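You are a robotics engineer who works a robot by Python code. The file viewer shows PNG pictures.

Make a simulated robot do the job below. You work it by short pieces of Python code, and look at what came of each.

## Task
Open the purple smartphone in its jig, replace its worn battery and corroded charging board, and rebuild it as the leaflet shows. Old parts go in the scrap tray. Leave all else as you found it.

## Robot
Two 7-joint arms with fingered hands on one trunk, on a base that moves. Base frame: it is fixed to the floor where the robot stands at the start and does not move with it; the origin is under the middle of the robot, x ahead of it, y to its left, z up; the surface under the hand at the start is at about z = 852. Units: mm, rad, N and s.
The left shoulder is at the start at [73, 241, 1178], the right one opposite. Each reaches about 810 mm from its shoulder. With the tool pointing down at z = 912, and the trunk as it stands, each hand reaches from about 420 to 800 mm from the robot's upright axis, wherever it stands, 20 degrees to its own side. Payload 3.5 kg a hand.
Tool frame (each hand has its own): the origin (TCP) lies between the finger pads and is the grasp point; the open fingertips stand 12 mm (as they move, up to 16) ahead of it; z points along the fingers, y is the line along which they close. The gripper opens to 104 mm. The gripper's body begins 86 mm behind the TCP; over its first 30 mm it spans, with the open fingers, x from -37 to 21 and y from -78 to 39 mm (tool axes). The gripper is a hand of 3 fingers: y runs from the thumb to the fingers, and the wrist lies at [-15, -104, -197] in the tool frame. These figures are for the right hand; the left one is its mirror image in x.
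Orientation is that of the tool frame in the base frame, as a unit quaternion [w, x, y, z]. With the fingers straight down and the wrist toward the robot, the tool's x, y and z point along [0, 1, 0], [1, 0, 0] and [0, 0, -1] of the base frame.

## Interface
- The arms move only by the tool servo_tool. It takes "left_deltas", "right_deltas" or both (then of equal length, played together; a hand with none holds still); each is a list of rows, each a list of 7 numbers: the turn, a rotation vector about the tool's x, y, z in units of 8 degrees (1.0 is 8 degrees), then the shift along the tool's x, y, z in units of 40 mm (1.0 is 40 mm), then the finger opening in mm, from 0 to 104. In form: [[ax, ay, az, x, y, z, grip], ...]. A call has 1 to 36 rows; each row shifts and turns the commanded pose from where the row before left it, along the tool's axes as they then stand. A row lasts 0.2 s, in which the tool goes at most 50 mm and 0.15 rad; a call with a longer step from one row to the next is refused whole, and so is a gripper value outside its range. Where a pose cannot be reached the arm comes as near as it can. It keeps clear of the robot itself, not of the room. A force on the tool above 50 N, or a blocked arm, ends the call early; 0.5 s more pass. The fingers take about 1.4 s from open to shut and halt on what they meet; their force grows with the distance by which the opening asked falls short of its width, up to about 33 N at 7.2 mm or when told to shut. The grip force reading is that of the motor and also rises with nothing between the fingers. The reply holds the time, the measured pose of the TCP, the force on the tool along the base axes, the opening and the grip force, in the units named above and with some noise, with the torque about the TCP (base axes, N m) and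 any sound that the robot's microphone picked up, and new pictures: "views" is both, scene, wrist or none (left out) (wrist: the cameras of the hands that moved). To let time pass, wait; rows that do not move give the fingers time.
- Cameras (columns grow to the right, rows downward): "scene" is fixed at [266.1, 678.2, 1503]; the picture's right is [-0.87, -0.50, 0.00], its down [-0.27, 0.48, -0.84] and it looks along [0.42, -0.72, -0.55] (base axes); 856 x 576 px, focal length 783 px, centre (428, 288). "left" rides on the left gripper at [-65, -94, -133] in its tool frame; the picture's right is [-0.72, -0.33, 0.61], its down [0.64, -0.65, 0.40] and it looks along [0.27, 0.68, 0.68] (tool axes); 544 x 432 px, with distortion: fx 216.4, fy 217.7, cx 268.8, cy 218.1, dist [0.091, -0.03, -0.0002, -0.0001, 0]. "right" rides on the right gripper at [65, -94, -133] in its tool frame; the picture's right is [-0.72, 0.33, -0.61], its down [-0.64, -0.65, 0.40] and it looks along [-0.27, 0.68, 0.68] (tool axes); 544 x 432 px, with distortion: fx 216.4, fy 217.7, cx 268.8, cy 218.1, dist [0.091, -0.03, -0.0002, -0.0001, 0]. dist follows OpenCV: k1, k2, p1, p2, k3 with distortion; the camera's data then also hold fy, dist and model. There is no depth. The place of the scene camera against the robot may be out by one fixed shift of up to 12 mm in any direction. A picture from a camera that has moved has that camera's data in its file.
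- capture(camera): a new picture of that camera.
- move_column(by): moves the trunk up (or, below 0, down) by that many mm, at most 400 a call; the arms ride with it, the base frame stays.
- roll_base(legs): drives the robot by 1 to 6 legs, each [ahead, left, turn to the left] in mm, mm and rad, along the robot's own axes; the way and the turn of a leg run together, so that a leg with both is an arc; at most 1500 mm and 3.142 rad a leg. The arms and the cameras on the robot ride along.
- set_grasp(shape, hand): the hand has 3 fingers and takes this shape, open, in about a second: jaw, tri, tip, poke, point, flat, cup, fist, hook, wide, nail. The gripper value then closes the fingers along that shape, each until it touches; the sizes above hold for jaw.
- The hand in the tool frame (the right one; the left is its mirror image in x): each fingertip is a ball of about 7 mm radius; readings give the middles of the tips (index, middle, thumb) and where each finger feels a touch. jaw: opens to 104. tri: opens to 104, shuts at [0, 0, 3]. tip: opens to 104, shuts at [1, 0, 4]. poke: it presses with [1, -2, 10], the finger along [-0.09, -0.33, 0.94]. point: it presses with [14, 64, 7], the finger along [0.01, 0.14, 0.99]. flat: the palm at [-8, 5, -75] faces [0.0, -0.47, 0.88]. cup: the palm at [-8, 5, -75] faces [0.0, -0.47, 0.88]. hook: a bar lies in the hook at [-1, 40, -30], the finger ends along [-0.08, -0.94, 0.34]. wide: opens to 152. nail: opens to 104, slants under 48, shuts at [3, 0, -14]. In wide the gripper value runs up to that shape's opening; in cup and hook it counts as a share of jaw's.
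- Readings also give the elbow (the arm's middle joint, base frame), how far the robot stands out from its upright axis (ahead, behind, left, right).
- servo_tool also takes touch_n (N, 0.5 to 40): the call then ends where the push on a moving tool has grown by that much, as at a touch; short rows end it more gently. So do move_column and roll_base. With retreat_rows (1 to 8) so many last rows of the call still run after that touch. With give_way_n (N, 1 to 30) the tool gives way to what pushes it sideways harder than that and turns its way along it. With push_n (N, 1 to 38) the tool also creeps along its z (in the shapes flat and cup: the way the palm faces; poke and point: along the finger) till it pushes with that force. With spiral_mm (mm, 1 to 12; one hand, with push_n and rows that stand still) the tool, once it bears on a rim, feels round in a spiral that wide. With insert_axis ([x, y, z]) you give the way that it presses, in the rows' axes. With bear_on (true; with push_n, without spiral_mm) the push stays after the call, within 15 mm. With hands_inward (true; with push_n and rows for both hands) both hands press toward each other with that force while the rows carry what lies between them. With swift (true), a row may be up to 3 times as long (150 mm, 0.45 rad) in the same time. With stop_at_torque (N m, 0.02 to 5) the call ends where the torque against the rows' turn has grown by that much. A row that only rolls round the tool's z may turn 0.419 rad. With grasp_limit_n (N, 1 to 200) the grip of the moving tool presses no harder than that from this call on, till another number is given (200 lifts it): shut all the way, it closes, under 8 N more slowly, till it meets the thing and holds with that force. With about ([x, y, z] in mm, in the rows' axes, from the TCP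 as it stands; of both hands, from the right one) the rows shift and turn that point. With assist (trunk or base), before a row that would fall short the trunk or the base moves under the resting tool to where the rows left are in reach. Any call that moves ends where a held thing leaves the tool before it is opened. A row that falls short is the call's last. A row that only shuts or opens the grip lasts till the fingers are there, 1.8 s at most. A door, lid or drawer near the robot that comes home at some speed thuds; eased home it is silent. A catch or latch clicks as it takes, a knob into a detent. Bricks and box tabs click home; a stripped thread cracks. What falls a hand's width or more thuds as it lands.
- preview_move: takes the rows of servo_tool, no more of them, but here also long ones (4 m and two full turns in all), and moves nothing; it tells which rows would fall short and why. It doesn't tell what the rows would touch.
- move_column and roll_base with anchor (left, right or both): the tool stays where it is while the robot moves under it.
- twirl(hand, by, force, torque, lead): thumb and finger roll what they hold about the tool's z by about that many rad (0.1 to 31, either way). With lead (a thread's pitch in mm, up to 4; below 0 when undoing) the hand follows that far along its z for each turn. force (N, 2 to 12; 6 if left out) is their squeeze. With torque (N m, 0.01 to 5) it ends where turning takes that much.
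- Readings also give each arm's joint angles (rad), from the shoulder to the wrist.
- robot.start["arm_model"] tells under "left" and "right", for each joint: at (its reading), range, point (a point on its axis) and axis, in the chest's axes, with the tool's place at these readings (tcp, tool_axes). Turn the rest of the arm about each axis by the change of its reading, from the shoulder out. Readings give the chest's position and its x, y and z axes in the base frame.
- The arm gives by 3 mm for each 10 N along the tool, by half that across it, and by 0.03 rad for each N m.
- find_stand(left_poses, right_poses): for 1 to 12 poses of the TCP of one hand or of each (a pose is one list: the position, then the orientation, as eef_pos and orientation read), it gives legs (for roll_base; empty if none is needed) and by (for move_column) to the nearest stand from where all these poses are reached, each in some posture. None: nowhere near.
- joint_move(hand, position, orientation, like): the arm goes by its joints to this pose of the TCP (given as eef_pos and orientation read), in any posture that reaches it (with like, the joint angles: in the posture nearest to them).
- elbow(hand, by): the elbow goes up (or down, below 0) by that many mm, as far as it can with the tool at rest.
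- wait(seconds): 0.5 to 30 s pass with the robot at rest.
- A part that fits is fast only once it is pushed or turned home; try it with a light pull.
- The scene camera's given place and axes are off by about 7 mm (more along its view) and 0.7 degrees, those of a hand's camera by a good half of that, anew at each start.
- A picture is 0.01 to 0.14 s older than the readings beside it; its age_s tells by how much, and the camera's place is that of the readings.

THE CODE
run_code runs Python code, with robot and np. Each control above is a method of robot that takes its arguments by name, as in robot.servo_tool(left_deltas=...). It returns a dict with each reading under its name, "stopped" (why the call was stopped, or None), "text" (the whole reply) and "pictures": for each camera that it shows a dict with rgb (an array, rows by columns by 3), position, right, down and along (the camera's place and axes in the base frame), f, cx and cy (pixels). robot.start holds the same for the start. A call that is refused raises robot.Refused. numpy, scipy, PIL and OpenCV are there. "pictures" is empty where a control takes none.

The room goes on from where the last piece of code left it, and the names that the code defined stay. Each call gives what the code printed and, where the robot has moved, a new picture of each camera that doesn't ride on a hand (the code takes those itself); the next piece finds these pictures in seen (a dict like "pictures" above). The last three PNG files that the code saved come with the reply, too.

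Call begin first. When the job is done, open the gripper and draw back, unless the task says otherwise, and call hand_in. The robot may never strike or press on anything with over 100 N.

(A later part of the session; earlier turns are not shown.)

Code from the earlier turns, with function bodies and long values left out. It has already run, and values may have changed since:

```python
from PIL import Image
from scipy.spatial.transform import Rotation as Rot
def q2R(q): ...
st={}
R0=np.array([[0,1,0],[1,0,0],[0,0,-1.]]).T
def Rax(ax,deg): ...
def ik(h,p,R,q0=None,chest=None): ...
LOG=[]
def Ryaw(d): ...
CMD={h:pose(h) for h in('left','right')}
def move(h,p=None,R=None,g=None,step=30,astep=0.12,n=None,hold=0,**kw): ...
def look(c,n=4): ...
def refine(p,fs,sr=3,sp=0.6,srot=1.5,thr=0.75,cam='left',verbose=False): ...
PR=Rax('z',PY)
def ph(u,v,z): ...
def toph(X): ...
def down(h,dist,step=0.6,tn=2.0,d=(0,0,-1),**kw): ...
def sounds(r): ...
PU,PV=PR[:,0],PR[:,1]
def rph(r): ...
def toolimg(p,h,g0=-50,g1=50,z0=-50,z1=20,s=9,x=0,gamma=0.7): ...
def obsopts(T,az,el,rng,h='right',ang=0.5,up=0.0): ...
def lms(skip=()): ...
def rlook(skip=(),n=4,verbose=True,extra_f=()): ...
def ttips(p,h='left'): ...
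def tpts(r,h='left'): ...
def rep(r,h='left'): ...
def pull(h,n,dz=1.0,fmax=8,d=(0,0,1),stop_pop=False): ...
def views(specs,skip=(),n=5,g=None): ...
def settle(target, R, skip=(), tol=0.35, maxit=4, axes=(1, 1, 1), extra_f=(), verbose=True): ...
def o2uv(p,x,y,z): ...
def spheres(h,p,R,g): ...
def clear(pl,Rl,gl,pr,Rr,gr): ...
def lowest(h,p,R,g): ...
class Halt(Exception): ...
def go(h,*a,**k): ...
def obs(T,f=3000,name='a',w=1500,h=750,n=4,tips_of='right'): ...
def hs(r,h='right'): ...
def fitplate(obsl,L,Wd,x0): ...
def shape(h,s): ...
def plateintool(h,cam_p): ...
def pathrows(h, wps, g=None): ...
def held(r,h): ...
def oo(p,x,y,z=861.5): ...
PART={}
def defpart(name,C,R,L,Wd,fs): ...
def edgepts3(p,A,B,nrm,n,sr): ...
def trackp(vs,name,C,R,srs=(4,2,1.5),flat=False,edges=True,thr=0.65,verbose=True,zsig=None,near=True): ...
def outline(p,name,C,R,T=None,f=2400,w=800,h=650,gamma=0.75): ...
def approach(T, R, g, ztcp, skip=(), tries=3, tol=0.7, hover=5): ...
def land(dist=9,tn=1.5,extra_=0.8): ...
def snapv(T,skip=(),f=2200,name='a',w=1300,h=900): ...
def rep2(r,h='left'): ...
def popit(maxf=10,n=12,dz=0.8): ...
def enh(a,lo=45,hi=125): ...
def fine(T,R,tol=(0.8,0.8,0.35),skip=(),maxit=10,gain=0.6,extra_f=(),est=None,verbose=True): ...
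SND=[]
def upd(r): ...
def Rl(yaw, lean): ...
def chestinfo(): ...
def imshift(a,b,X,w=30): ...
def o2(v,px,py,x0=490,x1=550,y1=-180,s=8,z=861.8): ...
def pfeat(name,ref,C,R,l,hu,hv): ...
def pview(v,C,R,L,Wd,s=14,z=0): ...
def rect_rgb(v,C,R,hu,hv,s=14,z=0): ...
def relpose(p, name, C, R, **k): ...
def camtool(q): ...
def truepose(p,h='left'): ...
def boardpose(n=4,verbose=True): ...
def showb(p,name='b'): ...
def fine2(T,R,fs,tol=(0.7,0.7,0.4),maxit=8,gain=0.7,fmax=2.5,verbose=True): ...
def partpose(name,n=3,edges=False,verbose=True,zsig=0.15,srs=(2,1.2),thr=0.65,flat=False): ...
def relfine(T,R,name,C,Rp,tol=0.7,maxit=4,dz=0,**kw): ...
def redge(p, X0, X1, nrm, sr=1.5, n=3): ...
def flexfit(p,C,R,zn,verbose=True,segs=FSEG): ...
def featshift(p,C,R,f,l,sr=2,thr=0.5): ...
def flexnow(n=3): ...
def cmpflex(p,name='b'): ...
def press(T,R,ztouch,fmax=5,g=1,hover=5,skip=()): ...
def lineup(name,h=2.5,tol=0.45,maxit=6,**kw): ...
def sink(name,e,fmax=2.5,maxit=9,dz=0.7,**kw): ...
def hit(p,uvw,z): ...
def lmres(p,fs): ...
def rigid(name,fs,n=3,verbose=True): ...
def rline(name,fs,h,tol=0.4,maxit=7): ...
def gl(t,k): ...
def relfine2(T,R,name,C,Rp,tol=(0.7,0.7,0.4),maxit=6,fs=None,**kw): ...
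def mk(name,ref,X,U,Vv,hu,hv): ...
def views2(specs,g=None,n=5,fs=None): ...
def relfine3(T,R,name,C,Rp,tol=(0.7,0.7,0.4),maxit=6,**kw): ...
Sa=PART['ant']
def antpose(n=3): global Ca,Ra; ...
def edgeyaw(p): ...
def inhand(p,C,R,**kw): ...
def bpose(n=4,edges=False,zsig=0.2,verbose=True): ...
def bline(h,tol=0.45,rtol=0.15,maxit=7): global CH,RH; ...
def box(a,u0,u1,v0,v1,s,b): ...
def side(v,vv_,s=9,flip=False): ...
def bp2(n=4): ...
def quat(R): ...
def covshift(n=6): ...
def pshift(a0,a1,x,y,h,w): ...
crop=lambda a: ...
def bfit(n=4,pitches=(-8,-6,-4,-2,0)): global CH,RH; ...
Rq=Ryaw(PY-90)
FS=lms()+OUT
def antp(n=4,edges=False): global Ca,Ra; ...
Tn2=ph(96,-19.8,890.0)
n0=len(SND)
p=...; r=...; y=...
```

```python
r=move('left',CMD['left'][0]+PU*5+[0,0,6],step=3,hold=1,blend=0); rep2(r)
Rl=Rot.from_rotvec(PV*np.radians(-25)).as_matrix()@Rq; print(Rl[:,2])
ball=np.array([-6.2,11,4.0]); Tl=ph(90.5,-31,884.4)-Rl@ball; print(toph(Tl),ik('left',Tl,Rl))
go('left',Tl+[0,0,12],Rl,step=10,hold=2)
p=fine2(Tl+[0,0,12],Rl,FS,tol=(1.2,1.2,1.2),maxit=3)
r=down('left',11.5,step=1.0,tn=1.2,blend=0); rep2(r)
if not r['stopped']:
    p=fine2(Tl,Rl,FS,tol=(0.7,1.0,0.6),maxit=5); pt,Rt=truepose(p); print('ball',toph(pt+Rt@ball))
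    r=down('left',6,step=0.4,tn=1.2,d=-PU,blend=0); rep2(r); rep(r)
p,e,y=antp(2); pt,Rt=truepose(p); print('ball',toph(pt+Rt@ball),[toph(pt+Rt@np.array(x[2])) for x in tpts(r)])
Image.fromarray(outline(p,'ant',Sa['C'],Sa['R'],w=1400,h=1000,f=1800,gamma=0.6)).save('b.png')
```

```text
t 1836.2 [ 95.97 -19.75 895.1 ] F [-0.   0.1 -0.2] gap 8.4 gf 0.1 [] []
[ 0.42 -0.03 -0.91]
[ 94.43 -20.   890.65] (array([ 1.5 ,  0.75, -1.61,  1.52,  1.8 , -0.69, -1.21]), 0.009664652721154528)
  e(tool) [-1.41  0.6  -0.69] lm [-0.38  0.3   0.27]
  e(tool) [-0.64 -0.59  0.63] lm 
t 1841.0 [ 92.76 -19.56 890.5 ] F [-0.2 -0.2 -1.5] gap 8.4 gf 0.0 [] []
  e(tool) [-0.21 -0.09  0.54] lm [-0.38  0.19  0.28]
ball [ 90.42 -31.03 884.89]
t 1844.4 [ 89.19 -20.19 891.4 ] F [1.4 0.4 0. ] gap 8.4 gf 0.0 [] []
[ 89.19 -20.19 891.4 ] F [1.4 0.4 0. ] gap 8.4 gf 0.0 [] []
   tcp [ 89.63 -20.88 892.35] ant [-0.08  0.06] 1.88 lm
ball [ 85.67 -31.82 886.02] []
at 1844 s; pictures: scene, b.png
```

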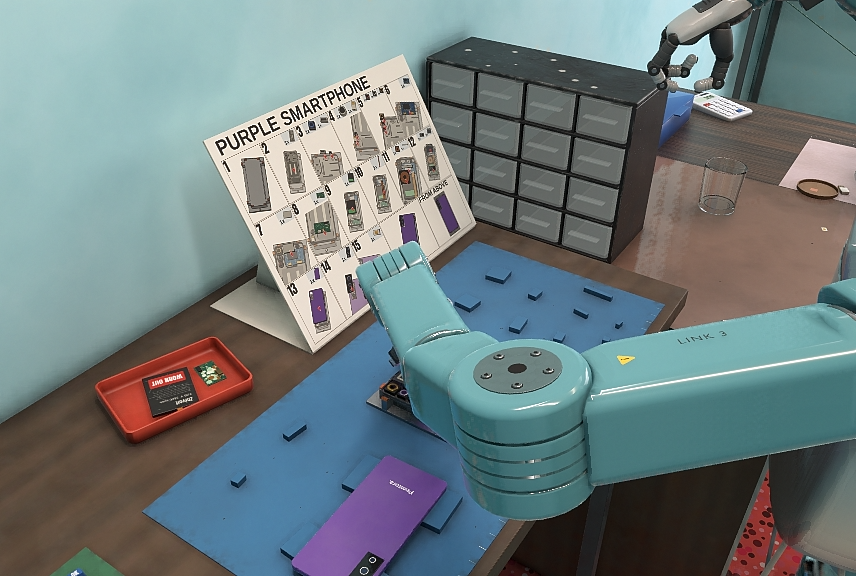

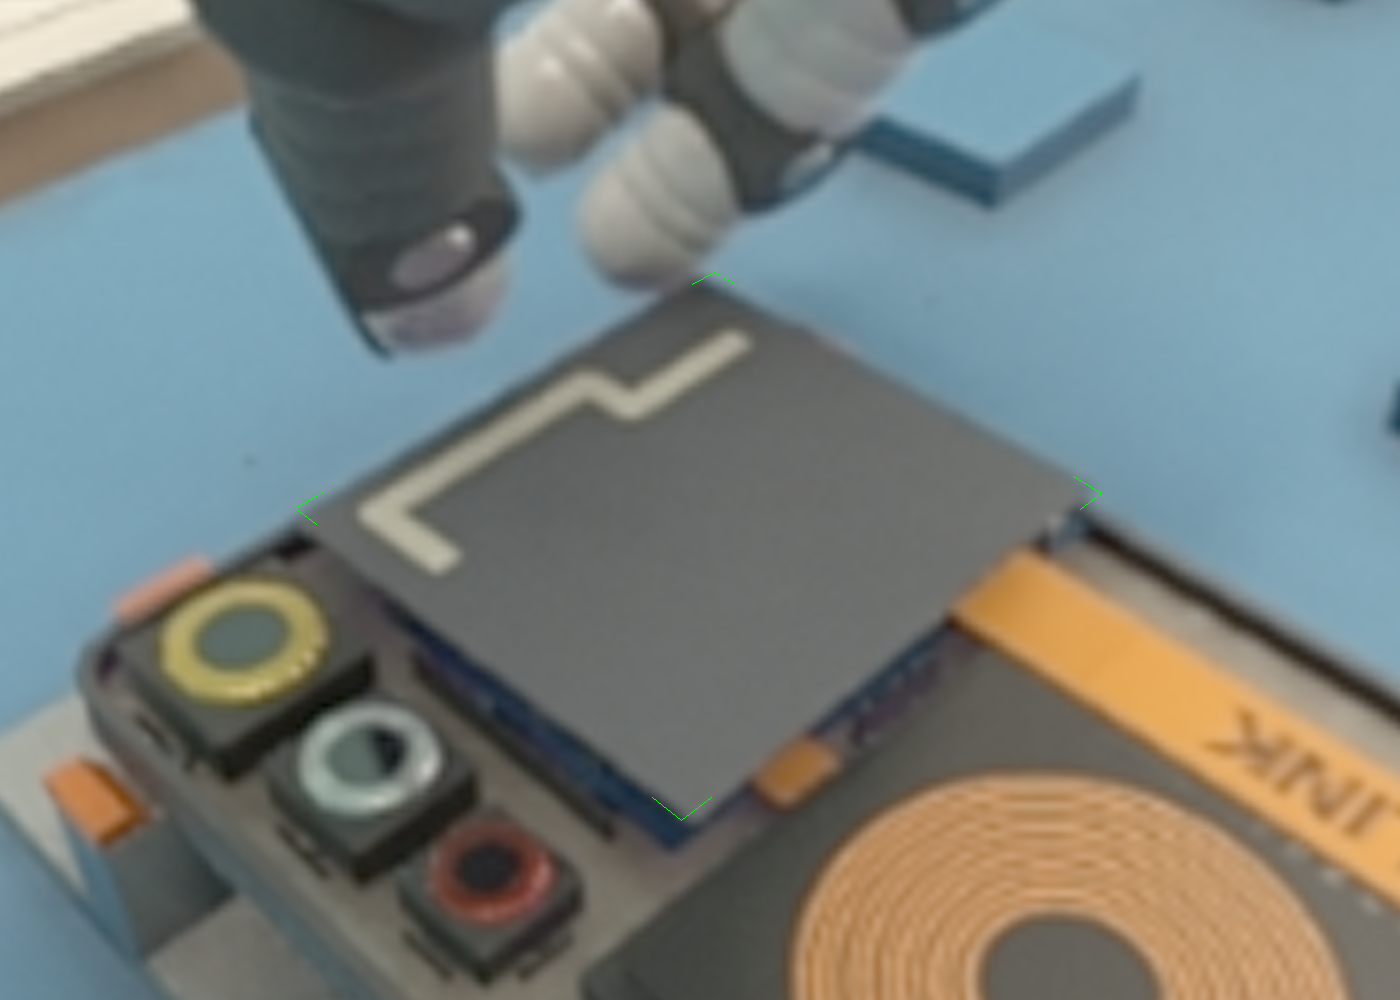

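```python
n0=len(SND)
r=move('left',CMD['left'][0]+[0,0,-1.3]+PU*0.5,hold=2,blend=0); rep2(r)
for k in range(12):
    p,e,y=antp(2); pt,Rt=truepose(p); b=toph(pt+Rt@ball); cs=[toph(pt+Rt@np.array(x[2])) for x in tpts(r)]; print('   ball',b,cs)
    if len(SND)>n0 or abs(y-1.9)>0.6: break
    if cs and cs[0][2]<879.5: print('not the cover'); break
    if np.linalg.norm(r.get('left_mean force',[0,0,0]))>6.5: break
    r=move('left',CMD['left'][0]-PU*0.4+[0,0,np.clip((884.6-b[2])*0.4,-0.3,0.3)],hold=2,blend=0); rep2(r)
Image.fromarray(outline(p,'ant',Sa['C'],Sa['R'],w=1400,h=1000,f=1800,gamma=0.6)).save('b.png')
```

```text
t 1845.2 [ 88.56 -19.73 890.1 ] F [0.5 0.1 0.4] gap 8.4 gf 0.0 [('idx', [-12.3, 10.7, 5.2])] []
   tcp [ 89.73 -20.84 891.43] ant [-0.07  0.08] 1.87 lm
   ball [ 85.77 -31.78 885.1 ] [array([ 80.76, -31.44, 881.42])]
t 1846.2 [ 88.45 -19.63 890.1 ] F [ 1.8 -0.2  1. ] gap 8.5 gf 0.1 [('idx', [-11.8, 11.0, 5.0])] []
   tcp [ 89.64 -20.82 891.45] ant [-0.06  0.06] 1.84 lm
   ball [ 85.69 -31.77 885.13] [array([ 81.05, -31.73, 881.84])]
t 1846.9 [ 87.88 -20.07 891.3 ] F [ 1.8 -0.   1.2] gap 8.9 gf 0.1 [('idx', [-11.0, 10.8, 5.2])] []
   tcp [ 88.93 -21.45 891.58] ant [-0.07  0.07] 1.8 lm
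   ball [ 84.99 -32.4  885.25] [array([ 81.16, -32.16, 882.12])]
t 1847.6 [ 87.77 -19.98 891.1 ] F [2.5 0.2 2.1] gap 8.0 gf 0.2 [('idx', [-11.6, 10.8, 4.5])] []
   tcp [ 88.83 -21.37 891.45] ant [-0.07  0.06] 1.81 lm
   ball [ 84.88 -32.31 885.11] [array([ 80.21, -32.08, 882.36])]
t 1848.3 [ 88.15 -19.55 891.  ] F [ 3.  -0.1  2.1] gap 8.0 gf 0.1 [('idx', [-11.4, 11.3, 4.2])] []
   tcp [ 89.24 -20.86 891.29] ant [-0.04  0.08] 1.79 lm
   ball [ 85.3  -31.81 884.97] [array([ 80.68, -32.08, 882.57])]
t 1849.1 [ 87.48 -20.1  890.  ] F [ 3.7 -0.1  2.3] gap 9.6 gf 0.0 [('idx', [-10.6, 10.4, 4.5])] []
   tcp [ 88.77 -20.87 891.05] ant [-0.11  0.04] 1.81 lm
   ball [ 84.84 -31.82 884.73] [array([ 81.08, -31.19, 882.4 ])]
t 1849.9 [ 87.37 -20.   890.2 ] F [ 4.5 -0.1  3.4] gap 7.5 gf 0.1 [('idx', [-11.2, 10.7, 4.7])] []
   tcp [ 88.68 -20.73 891.26] ant [-0.11  0.04] 1.81 lm
   ball [ 84.76 -31.69 884.94] [array([ 80.55, -31.36, 882.17])]
t 1850.7 [ 87.67 -19.98 891.9 ] F [5.4 0.2 4. ] gap 8.5 gf 0.1 [('idx', [-9.8, 10.1, 5.0])] []
   tcp [ 88.25 -21.05 891.48] ant [-0.14  0.04] 1.8 lm
   ball [ 84.34 -32.01 885.17] [array([ 81.52, -31.1 , 882.72])]
at 1851 s; pictures: scene, b.png
```

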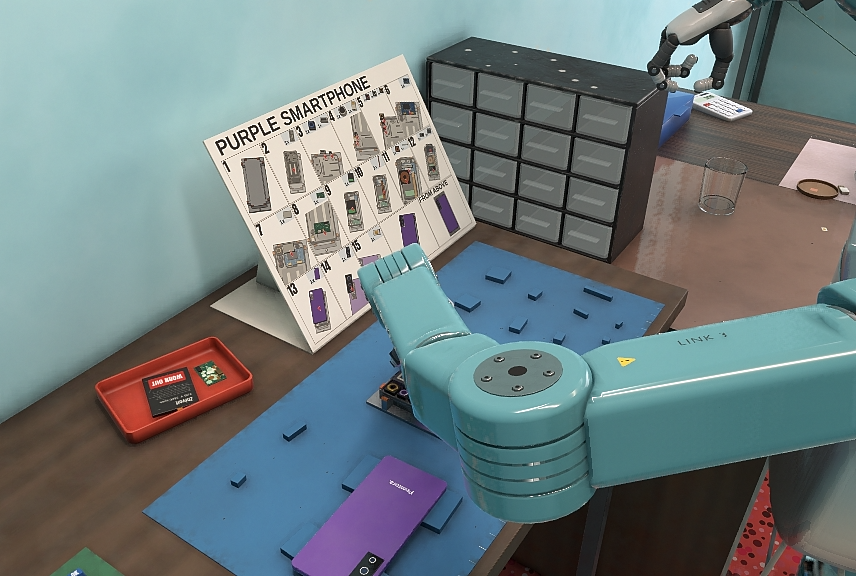

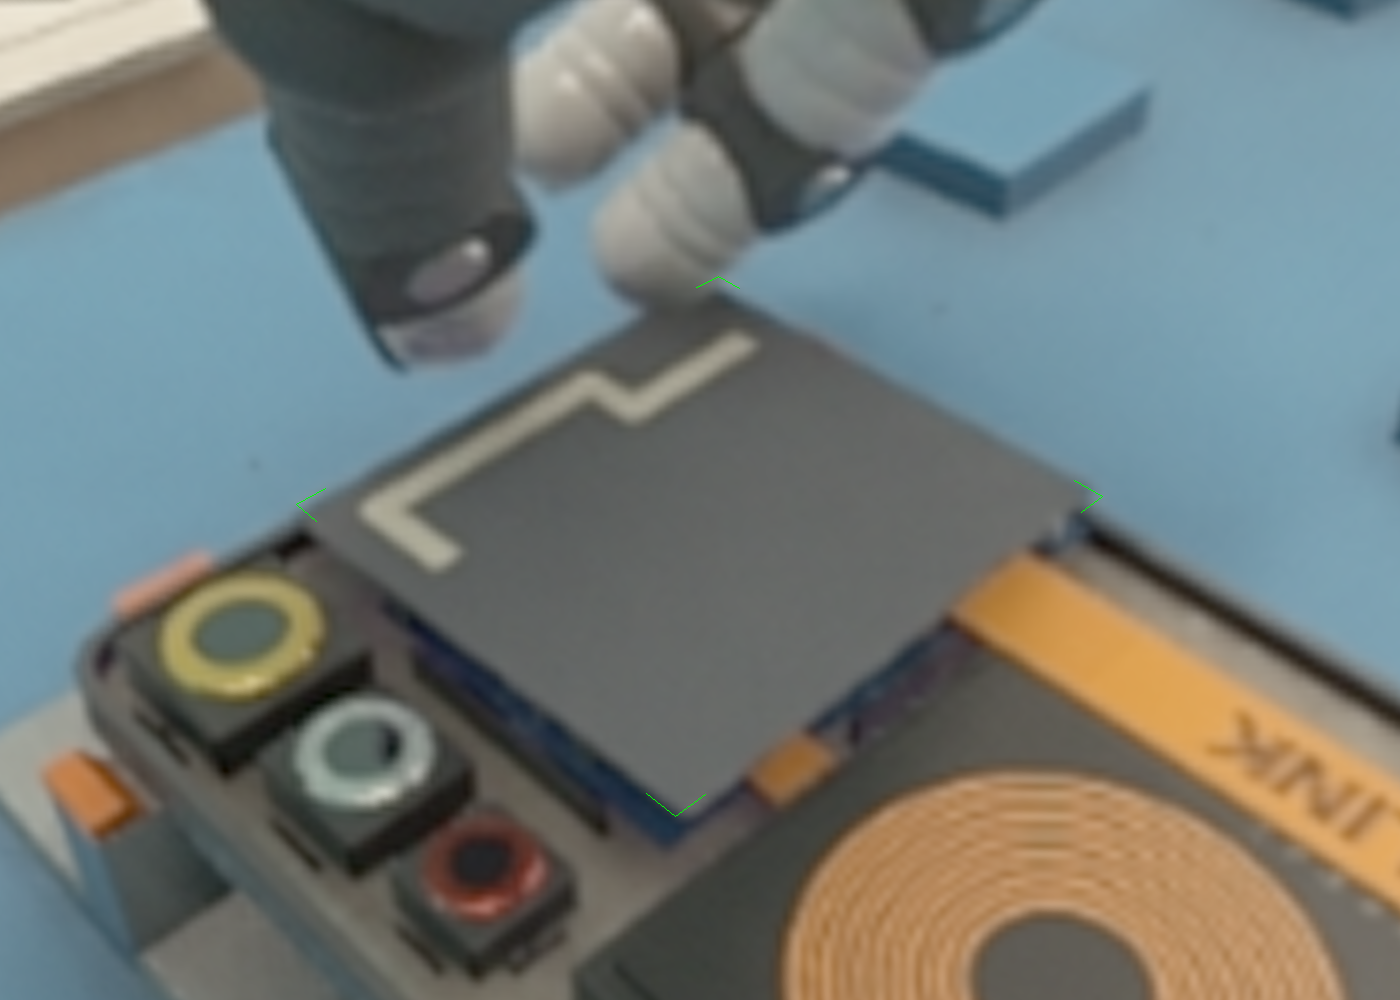

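```python
r=move('left',CMD['left'][0]+PU*6+[0,0,4],step=3,hold=1,blend=0); rep2(r); p,e,y=antp(2)
go('left',CMD['left'][0]+[0,0,45],step=15); go('left',[650,50,940],Rq,step=20); go('left',[640,50,935],Ryaw(-20),step=20); shape('left','nail')
RHa=R0.T@Rot.from_euler('xyz',[-5.83,-0.28,1.42],degrees=True).as_matrix(); CHa=np.array([4.98,-0.6,-8.64])
Ca,Ra=Sa['C'].copy(),Sa['R']@Rax('z',1.95)
Rg=Rot.from_rotvec(PV*np.radians(0.8)).as_matrix()@Ra@RHa.T; T=Ca-Rg@CHa; print(toph(T),(Rg@[0,24,0])[2])
go('left',T+[0,0,30],Rg,g=48.5,step=15,hold=2); r=go('left',T+[0,0,7],step=6,hold=2); print(r['left_finger_gap'],r['left_fingertips'],st['left_joint angles'])
FS=lms()
p=fine2(T+[0,0,7],Rg,FS,tol=(1.0,0.5,1.0),maxit=6)
r=down('left',9,step=0.6,tn=1.2,blend=0); rep2(r)
p,e,y=antp(3); print(Rg.T@(T-truepose(p)[0]))
Image.fromarray(outline(p,'ant',Ca,Ra,w=1400,h=1000,f=1900,gamma=0.6)).save('b.png')
```

```text
t 1851.8 [ 92.14 -19.29 893.1 ] F [ 0.2 -0.2  0. ] gap 8.4 gf 0.2 [] []
   tcp [ 92.48 -20.05 893.03] ant [-0.07  0.06] 1.98 lm
[ 56.05 -14.52 873.36] -0.5121055693118358
48.7 [[0.3, 32.1, -12.7], [9.1, -4.0, -46.9], [-1.4, -32.0, -13.8]] [1.745, 0.597, -1.967, 1.838, 0.803, -1.134, 1.436]
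  e(tool) [ 0.62 -0.82 -0.78] lm [-0.21  0.26  0.16]
  e(tool) [-0.42 -0.18 -0.16] lm 
STOPPED: stopped in row 14 (left hand): the force on the tool changed by as much as was asked; the commanded pose now lies on the row's line, as far along as the tool got
t 1864.8 [ 54.42 -14.12 873.7 ] F [-0.3 -0.2 -0.2] gap 48.7 gf 0.0 [('thb', [3.3, -28.8, -6.9])] []
   tcp [ 55.04 -14.73 874.38] ant [ 0.03 -0.03] 1.91 lm
[0.1  1.03 1.02]
at 1865 s; pictures: scene, b.png
```

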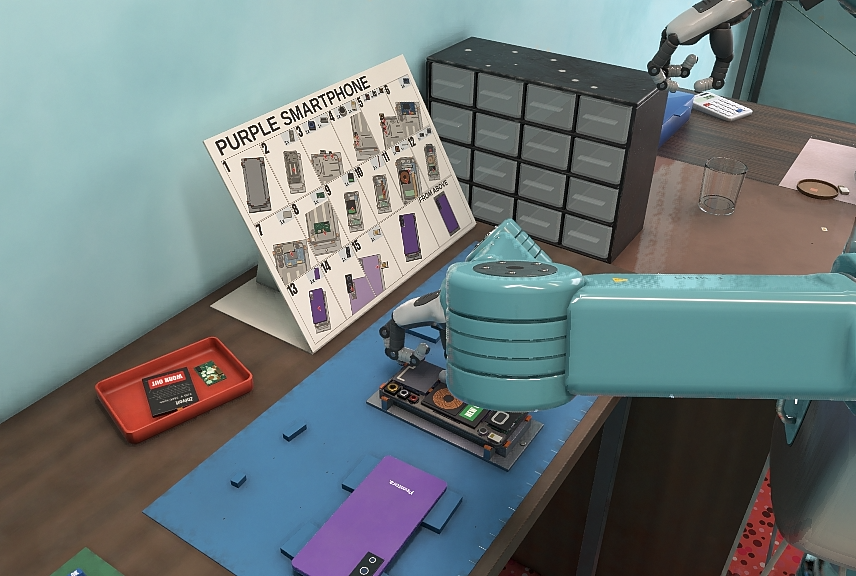

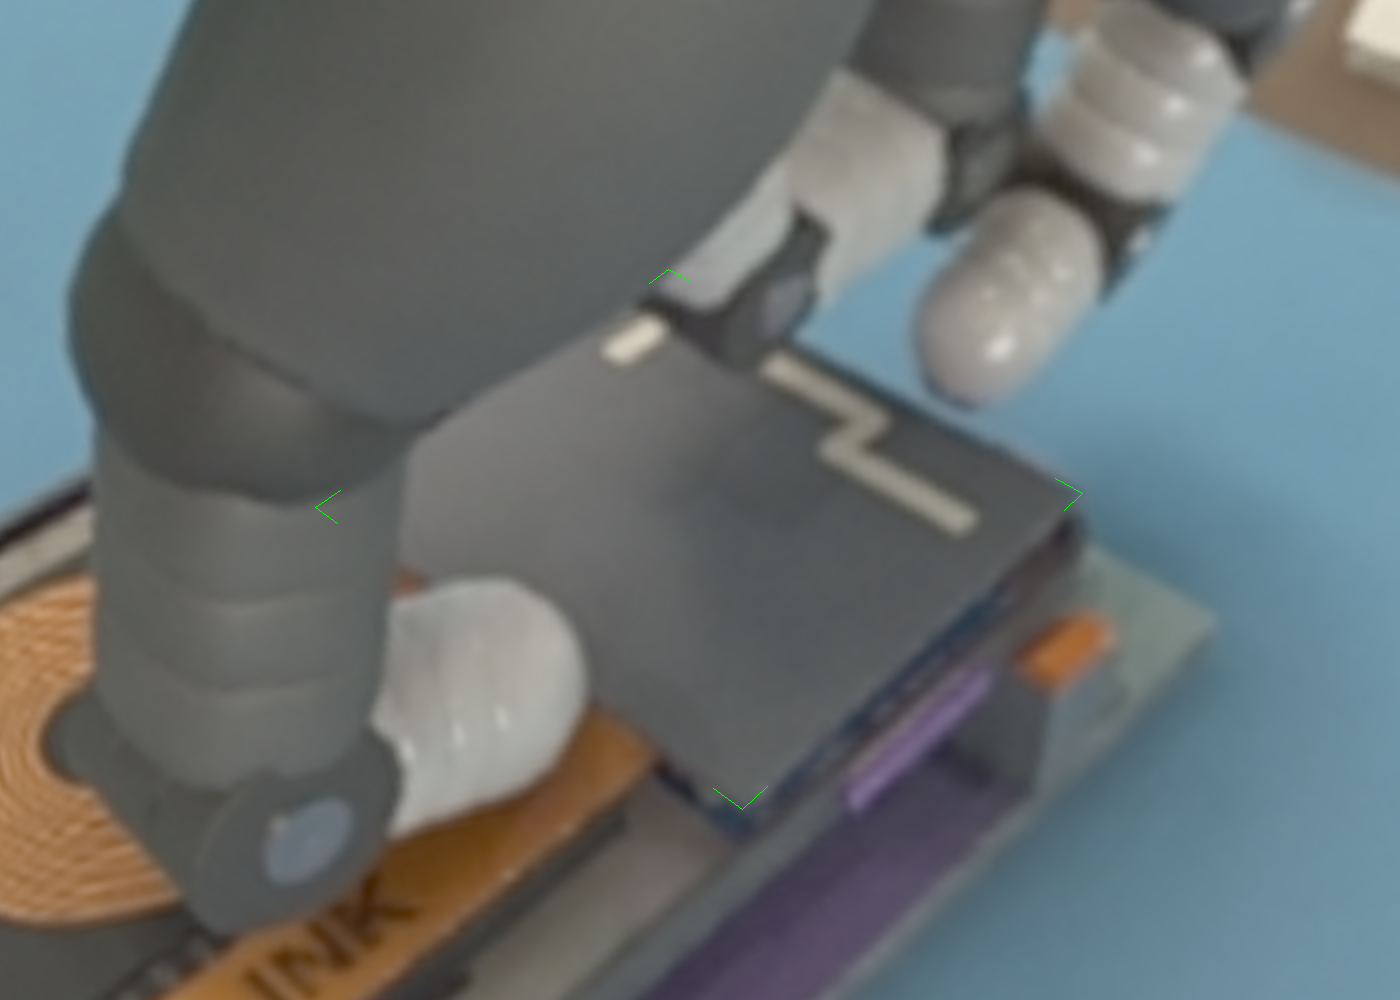

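```python
r=move('left',CMD['left'][0]+PU*0.9+[0,0,-0.7],hold=2,blend=0); rep2(r); p,e,y=antp(2)
for k in range(3):
    z=truepose(p)[0][2]
    if z<873.7 or r['left_mean force'][2]>3: break
    r=move('left',CMD['left'][0]+[0,0,-0.5],hold=2,blend=0); rep2(r); p,e,y=antp(2)
n0=len(SND)
r=move('left',g=28,hold=3,blend=0,grasp_limit_n=7); rep2(r); p,e,y=antp(3)
pt,Rt=truepose(p); CH,RH=Rt.T@(Ca-pt),Rt.T@Ra; print(CH)
Image.fromarray(outline(p,'ant',Ca,Ra,w=1400,h=1000,f=1900,gamma=0.6)).save('b.png')
```

```text
t 1865.5 [ 55.75 -14.43 874.4 ] F [-0.1 -0.2  1.8] gap 48.7 gf 0.1 [('thb', [2.5, -31.4, -5.9])] []
   tcp [ 56.35 -15.11 874.05] ant [ 0.01 -0.03] 1.9 lm
t 1866.2 [ 55.63 -14.24 874.4 ] F [-0.5  0.7  1.7] gap 48.7 gf 0.0 [('thb', [3.5, -30.4, -6.1])] []
   tcp [ 56.26 -14.97 874.12] ant [ 0.05 -0.03] 1.95 lm
t 1866.9 [ 56.18 -14.91 874.4 ] F [0.  1.  2.3] gap 48.9 gf 0.0 [('thb', [3.6, -30.2, -5.4])] []
   tcp [ 56.75 -15.56 874.01] ant [-0.01 -0.04] 1.85 lm
t 1867.6 [ 55.76 -16.14 873.3 ] F [-0.2  0.4  4.3] gap 49.0 gf 0.1 [('thb', [3.1, -31.5, -5.3])] []
   tcp [ 57.07 -15.55 873.97] ant [-0.11  0.01] 1.82 lm
t 1868.8 [ 57.6  -15.21 873.3 ] F [-1.   0.7  3.1] gap 41.5 gf 5.4 [('idx', [0.0, 22.3, -9.5]), ('thb', [0.1, -25.1, -8.1])] []
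   tcp [ 56.34 -15.68 873.15] ant [ 0.02 -0.02] 1.94 lm
[ 6.17 -0.84 -8.71]
at 1869 s; pictures: scene, b.png
```

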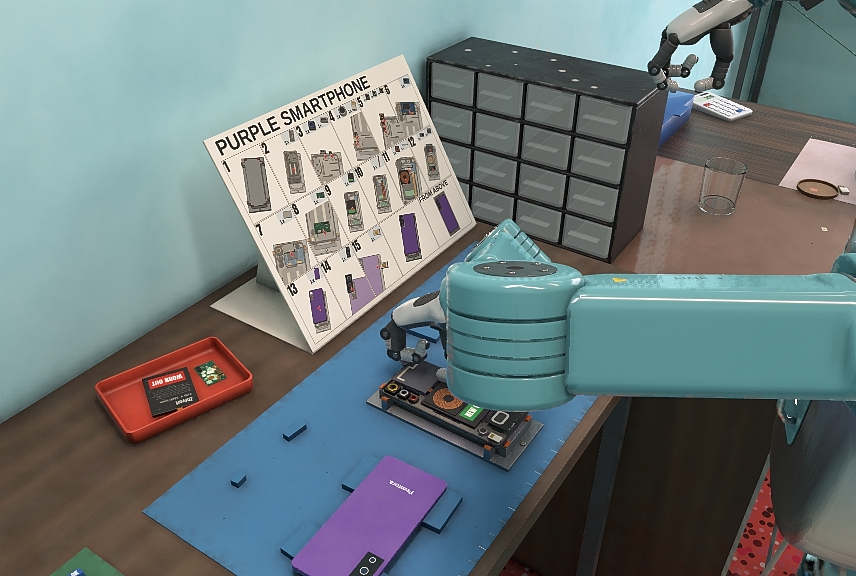

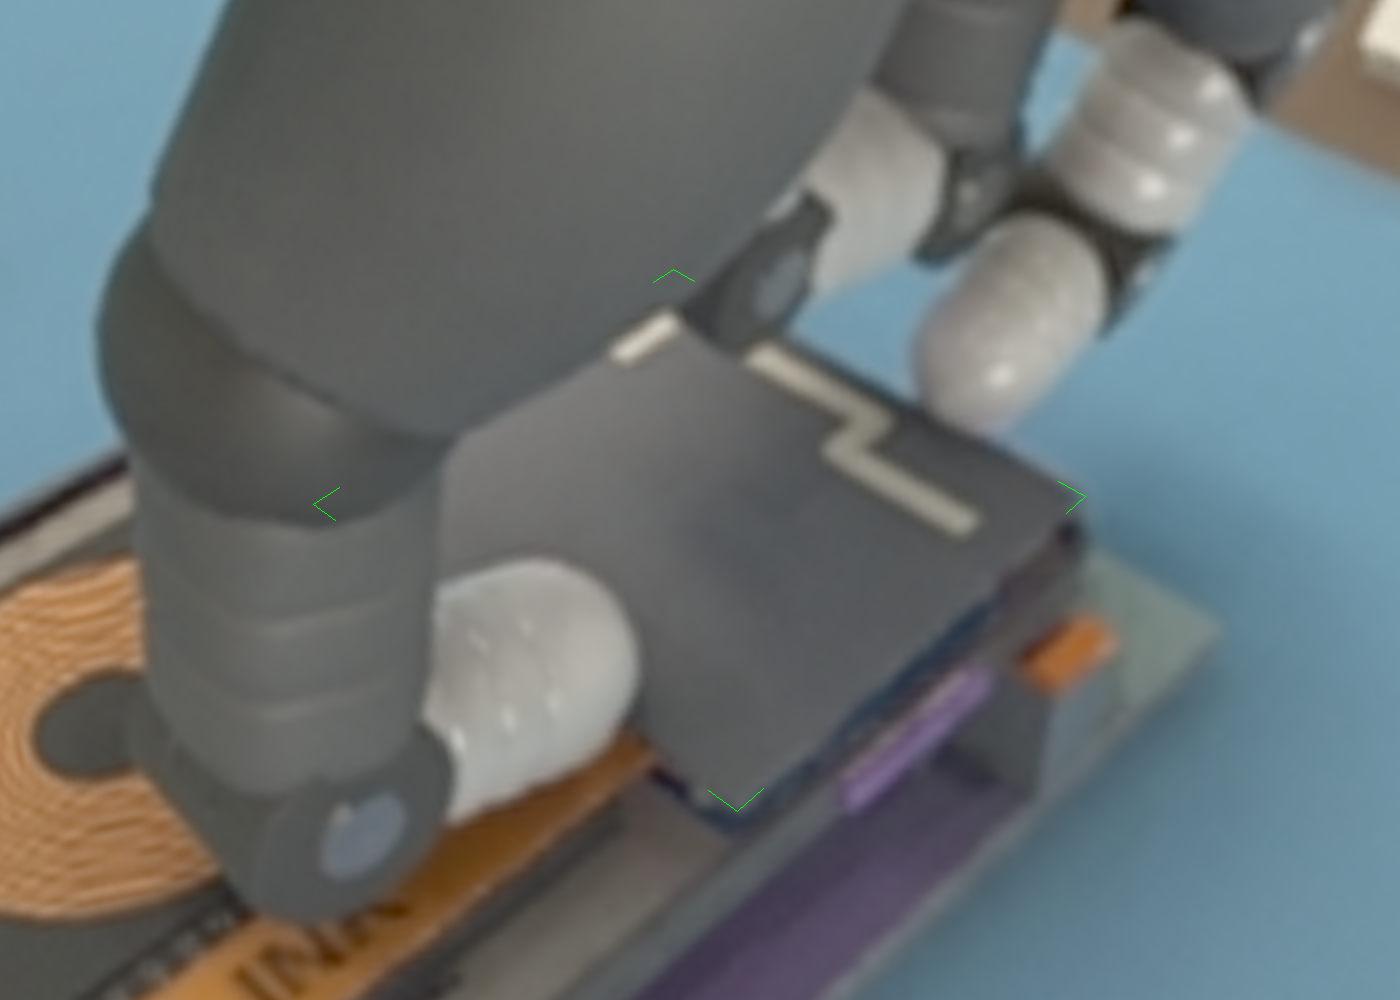

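```python
r,ok=popit(maxf=8,n=12,dz=0.5); print(ok)
p=refine(look('left',4),FS,sr=3); pt,Rt=truepose(p); print(toph(pt),held(r,'left'))
C2,R2=trackp([p],'ant',pt+Rt@CH,Rt@RH,srs=(4,2,1.2),zsig=0.5,near=False); print(Rt.T@(C2-pt),Rot.from_matrix(R0@Rt.T@R2).as_euler('xyz',degrees=True))
Image.fromarray(outline(p,'ant',C2,R2,w=1400,h=1000,f=1900,gamma=0.6)).save('b.png')
```

```text
t 1869.5 [ 57.6  -15.21 873.3 ] F [-1.5  0.7  2.9] gap 41.5 gf 4.7 [('idx', [-0.6, 22.9, -9.1]), ('thb', [0.2, -25.1, -7.6])] []
t 1870.2 [ 57.5  -15.22 873.4 ] F [ 0.6 -0.3  0.6] gap 41.5 gf 5.1 [('idx', [-0.3, 23.0, -9.3]), ('thb', [0.3, -24.9, -8.0])] []
t 1870.9 [ 57.5  -15.22 873.4 ] F [-0.4  0.2  0.2] gap 41.5 gf 4.7 [('idx', [0.4, 23.0, -9.2]), ('thb', [0.3, -24.7, -8.3])] []
t 1871.6 [ 57.5  -15.12 873.6 ] F [ 0.2 -0.3 -2. ] gap 41.4 gf 4.6 [('idx', [1.6, 23.0, -9.6]), ('thb', [-0.6, -24.3, -7.5])] []
t 1872.3 [ 57.6  -15.11 873.7 ] F [-0.1 -0.1 -2.2] gap 41.2 gf 5.0 [('idx', [0.8, 22.5, -7.4]), ('thb', [-0.8, -23.9, -7.0])] []
t 1873.0 [ 55.74 -15.84 873.4 ] F [ 0.5 -0.8 -4.9] gap 41.2 gf 4.8 [('idx', [2.1, 22.9, -7.8]), ('thb', [-0.8, -23.4, -7.7])] []
t 1873.7 [ 55.84 -15.83 873.5 ] F [-0.6 -0.6 -4.9] gap 41.2 gf 4.6 [('idx', [2.5, 23.3, -8.5]), ('thb', [-1.9, -24.7, -6.9])] []
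   >> 1874.5 heard: pop
t 1874.5 [ 56.41 -15.39 877.1 ] F [0.3 0.1 0.1] gap 41.2 gf 4.6 [('idx', [3.1, 23.5, -7.3]), ('thb', [-2.1, -24.3, -8.5])] ['heard: pop']
True
[ 57.33 -15.43 877.5 ] True
ant C [634.69  49.4  886.81] rel seat [-0.17 -0.8   4.34] rot [-0.46  0.21  3.59] nf 2 [0.82 0.95] ne 8 med 0.37
[ 5.14 -2.02 -8.79] [-6.49 -0.34  3.23]
at 1874 s; pictures: scene, b.png
```

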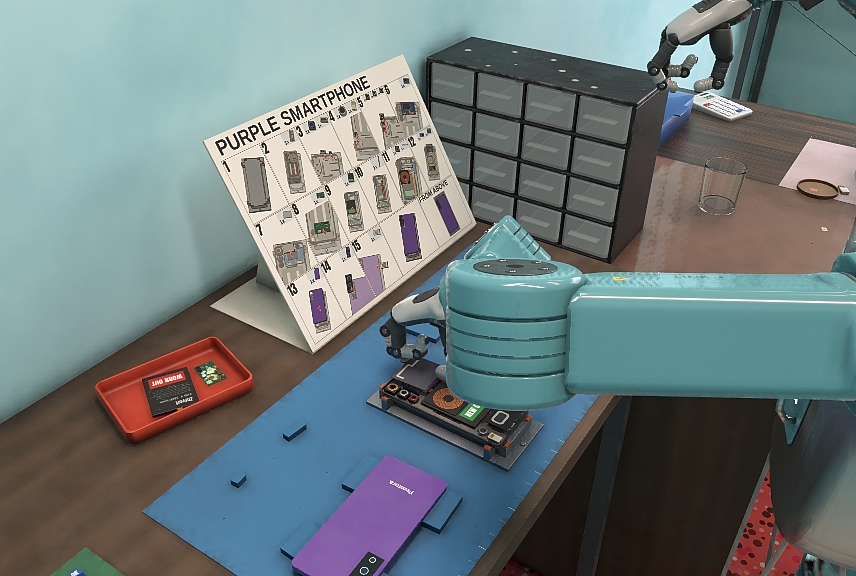

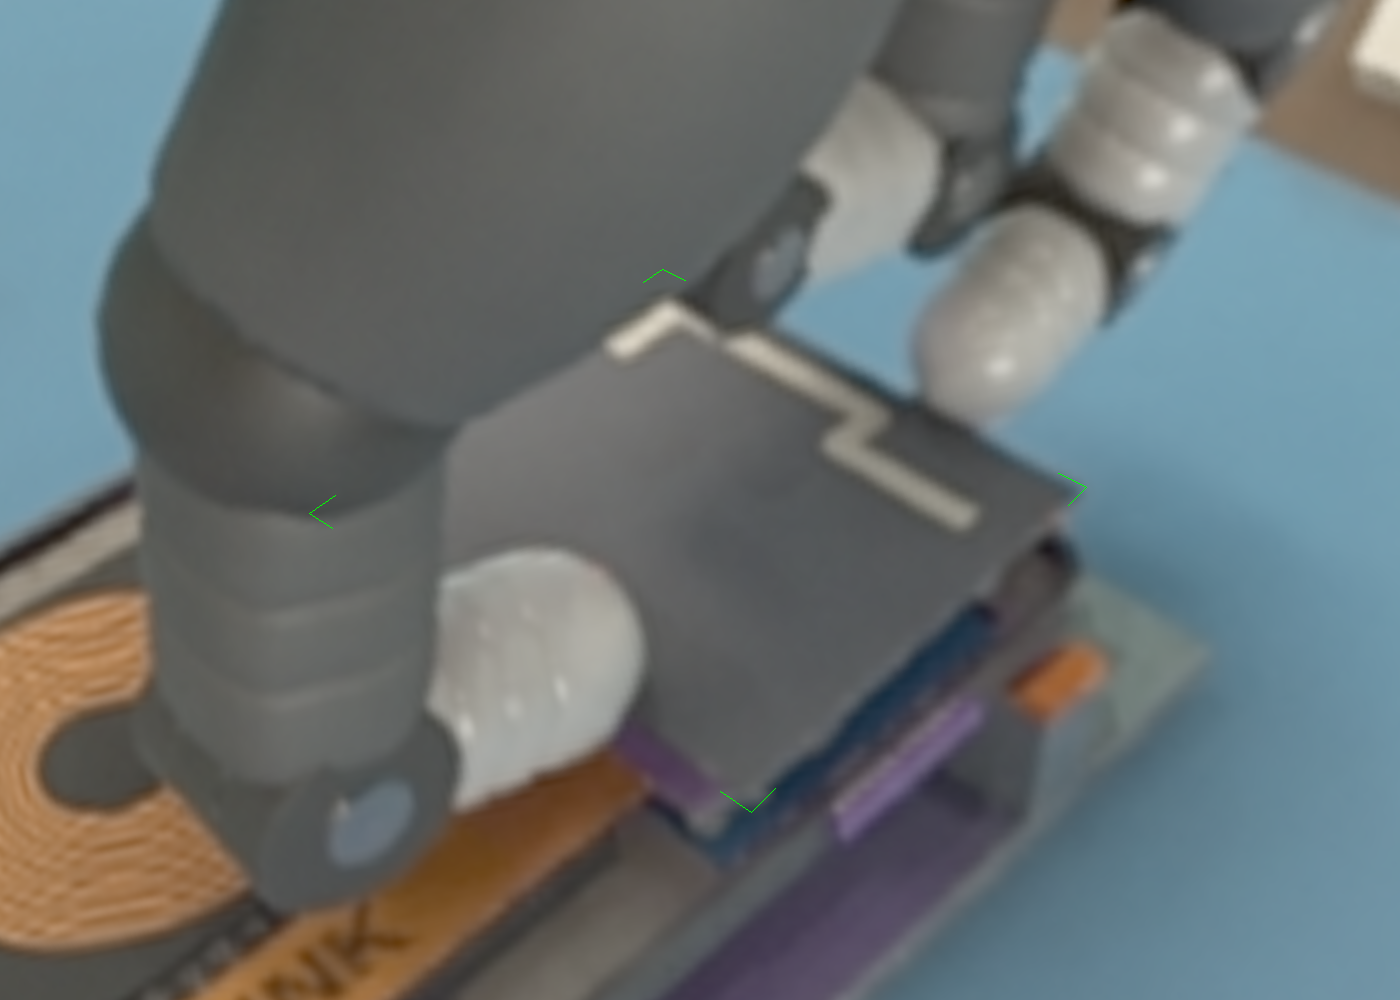

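```python
CH,RH=Rt.T@(C2-pt),Rt.T@R2
# marks that the fingers do not hide in this grip
fA=PART['ant']['fs']; print([(l.round(1),f['hu'],f['hv']) for f,l,U,Vv in fA])
ref=fA[0][0]['refp']; ref2=fA[1][0]['refp']
defpart('antH',Sa['C'],Sa['R'],47.4,50.7,[pfeat('aL',ref,Sa['C'],Sa['R'],[11.5,21,0],4.5,3.5),pfeat('aZ',ref2,Sa['C'],Sa['R'],[16,-4,0],5.5,5),pfeat('aE',ref2,Sa['C'],Sa['R'],[13.5,-17,0],3.5,5.5)])
def turn(dyaw,shift):
    p0,Ra_=CMD['left']; c=p0+Ra_@CH; Rz=Rax('z',dyaw)
    return move('left',c+Rz@(p0-c)+PR@np.array(shift,float),Rz@Ra_,hold=2,blend=0,step=1.5,astep=0.025)
def aH(flat=False,z=None,n=4,edges=False):
    global CH,RH
    p=refine(look('left',n),FS,sr=3); pt,Rt=truepose(p); C,R=pt+Rt@CH,Rt@RH
    if z is not None: C[2]=z; R=Rax('z',Rot.from_matrix(R).as_euler('xyz',degrees=True)[2])
    C2,R2=trackp([p],'antH',C,R,srs=(2.5,1.2),flat=flat,edges=edges,near=True,zsig=None if flat else 0.2,verbose=False)
    e=PR.T@(C2-Sa['C']); rot=Rot.from_matrix(PR.T@R2).as_euler('xyz',degrees=True)
    print('   tcp',toph(pt),'rel',e,'rot',rot,'rigid z',round((pt+Rt@CH)[2]-882.47,2)); return p,e,rot,C2,R2,pt,Rt
p,e,rot,C2,R2,pt,Rt=aH(flat=True); _=aH(edges=True)
r=turn(-rot[2]*0.95,[2.0-e[0],-e[1]*0.8,0]); rep2(r)
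p,e,rot,C2,R2,pt,Rt=aH(flat=True); CH,RH=Rt.T@(C2-pt),Rt.T@R2; _=aH(edges=True)
Image.fromarray(outline(p,'ant',C2,R2,w=1400,h=1000,f=2200,gamma=0.6)).save('b.png')
```

```text
[(array([15.6, 15.8, -0. ]), 6.5, 8), (array([ 16.1, -10.7,   0. ]), 6, 11)]
   tcp [ 57.33 -15.42 877.49] rel [ 0.18 -0.37  4.34] rot [-0.46  0.21  2.1 ] rigid z 4.34
   tcp [ 57.34 -15.42 877.5 ] rel [ 0.09 -0.49  4.32] rot [-0.37  0.22  2.45] rigid z 4.34
t 1875.3 [ 57.78 -14.8  876.8 ] F [ 0.1  0.1 -0.4] gap 41.2 gf 5.0 [('idx', [4.4, 22.4, -8.0]), ('thb', [-1.4, -24.0, -8.4])] []
   tcp [ 57.91 -15.33 876.17] rel [ 0.91 -0.21  3.02] rot [-0.41  0.15  0.22] rigid z 3.02
   tcp [ 57.92 -15.33 876.17] rel [ 0.91 -0.3   2.99] rot [-0.26  0.44  0.53] rigid z 3.02
at 1875 s; pictures: scene, b.png
```

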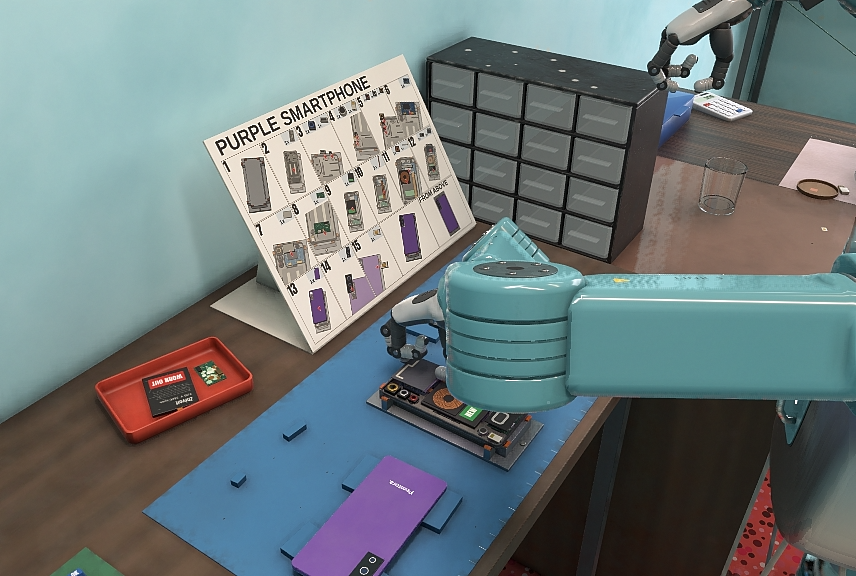

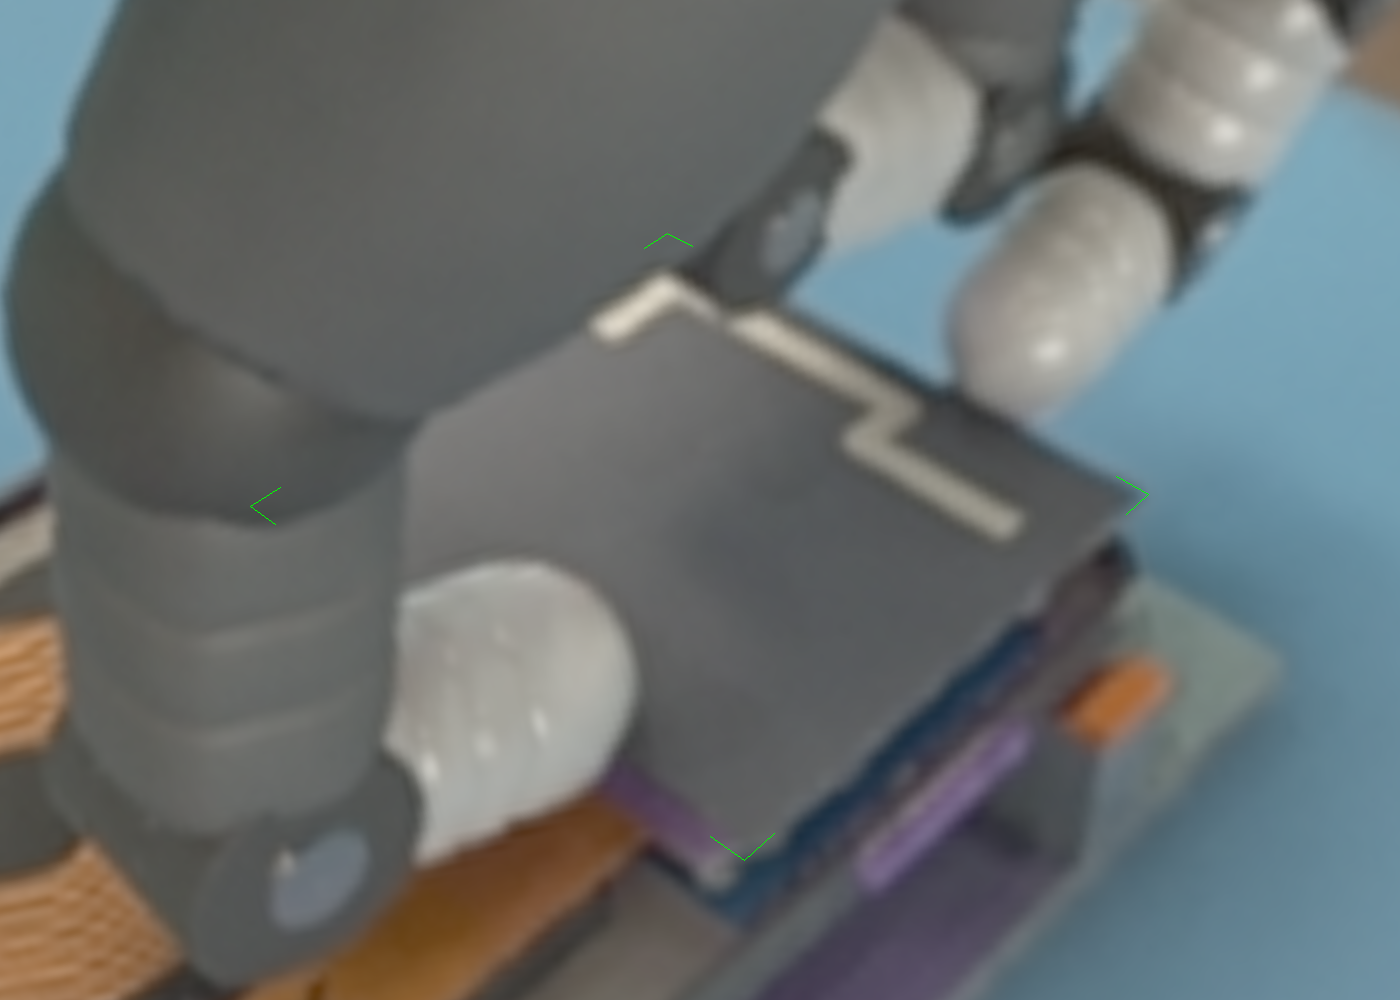

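```python
n0=len(SND)
for k in range(9):
    err=np.array([2.3,0,0])-e; dz=-0.7 if (abs(err[0])<0.9 and abs(err[1])<0.8) or e[2]>2.5 else 0
    r=turn(-0.5*rot[2] if abs(rot[2])>0.2 else 0,[0.6*err[0],0.6*err[1],dz]); rep2(r)
    p,e,rot,C2,R2,pt,Rt=aH(flat=True,n=2)
    if len(SND)>n0 or r['left_mean force'][2]>1.0: break
_=aH(flat=True,z=882.47,n=6)
Image.fromarray(outline(p,'ant',C2,R2,w=1400,h=1000,f=2200,gamma=0.6)).save('b.png')
```

```text
t 1876.0 [ 57.83 -14.1  874.9 ] F [-0.2 -0.  -0.2] gap 41.2 gf 4.8 [('idx', [2.9, 22.4, -8.5]), ('thb', [-2.4, -24.0, -7.5])] []
   tcp [ 58.95 -14.57 875.12] rel [1.93 0.54 1.96] rot [-0.44  0.11  0.26] rigid z 1.96
t 1876.8 [ 59.7  -15.18 875.4 ] F [-0.2 -0.1  0. ] gap 41.2 gf 5.4 [('idx', [3.5, 23.1, -8.7]), ('thb', [-2.0, -23.8, -7.9])] []
   tcp [ 60.25 -15.7  875.25] rel [ 3.29 -0.57  2.09] rot [-0.45  0.18 -0.27] rigid z 2.09
t 1877.4 [ 59.   -13.52 875.9 ] F [ 0.  -0.3  0.2] gap 41.2 gf 4.9 [('idx', [3.0, 23.1, -7.9]), ('thb', [-2.8, -24.2, -8.4])] []
   tcp [ 58.68 -15.15 875.06] rel [ 1.71 -0.02  1.91] rot [-0.45  0.13 -0.24] rigid z 1.91
t 1878.1 [ 58.78 -14.84 873.9 ] F [ 0.6  0.1 -0.1] gap 41.2 gf 4.7 [('idx', [3.1, 24.2, -7.9]), ('thb', [-1.8, -24.1, -8.2])] []
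   tcp [ 58.64 -15.08 874.11] rel [1.68 0.03 0.95] rot [-0.47  0.15 -0.03] rigid z 0.95
t 1878.8 [ 58.78 -14.84 873.9 ] F [ 0.   0.4 -0.2] gap 41.2 gf 5.0 [('idx', [3.1, 22.9, -8.3]), ('thb', [0.0, -24.6, -7.8])] []
   tcp [ 58.65 -15.13 874.11] rel [ 1.71 -0.02  0.95] rot [-0.47  0.15 -0.05] rigid z 0.95
t 1879.5 [ 59.57 -14.59 873.9 ] F [-0.8 -0.2  1.6] gap 41.2 gf 4.9 [('idx', [2.7, 22.9, -7.9]), ('thb', [-0.7, -25.2, -8.5])] []
   tcp [ 59.32 -14.86 873.87] rel [2.43 0.23 0.7 ] rot [-0.48  0.1   0.22] rigid z 0.7
   tcp [ 59.32 -14.85 873.86] rel [ 3.04  0.58 -0.  ] rot [-0.    0.    0.68] rigid z 0.7
at 1880 s; pictures: scene, b.png
```

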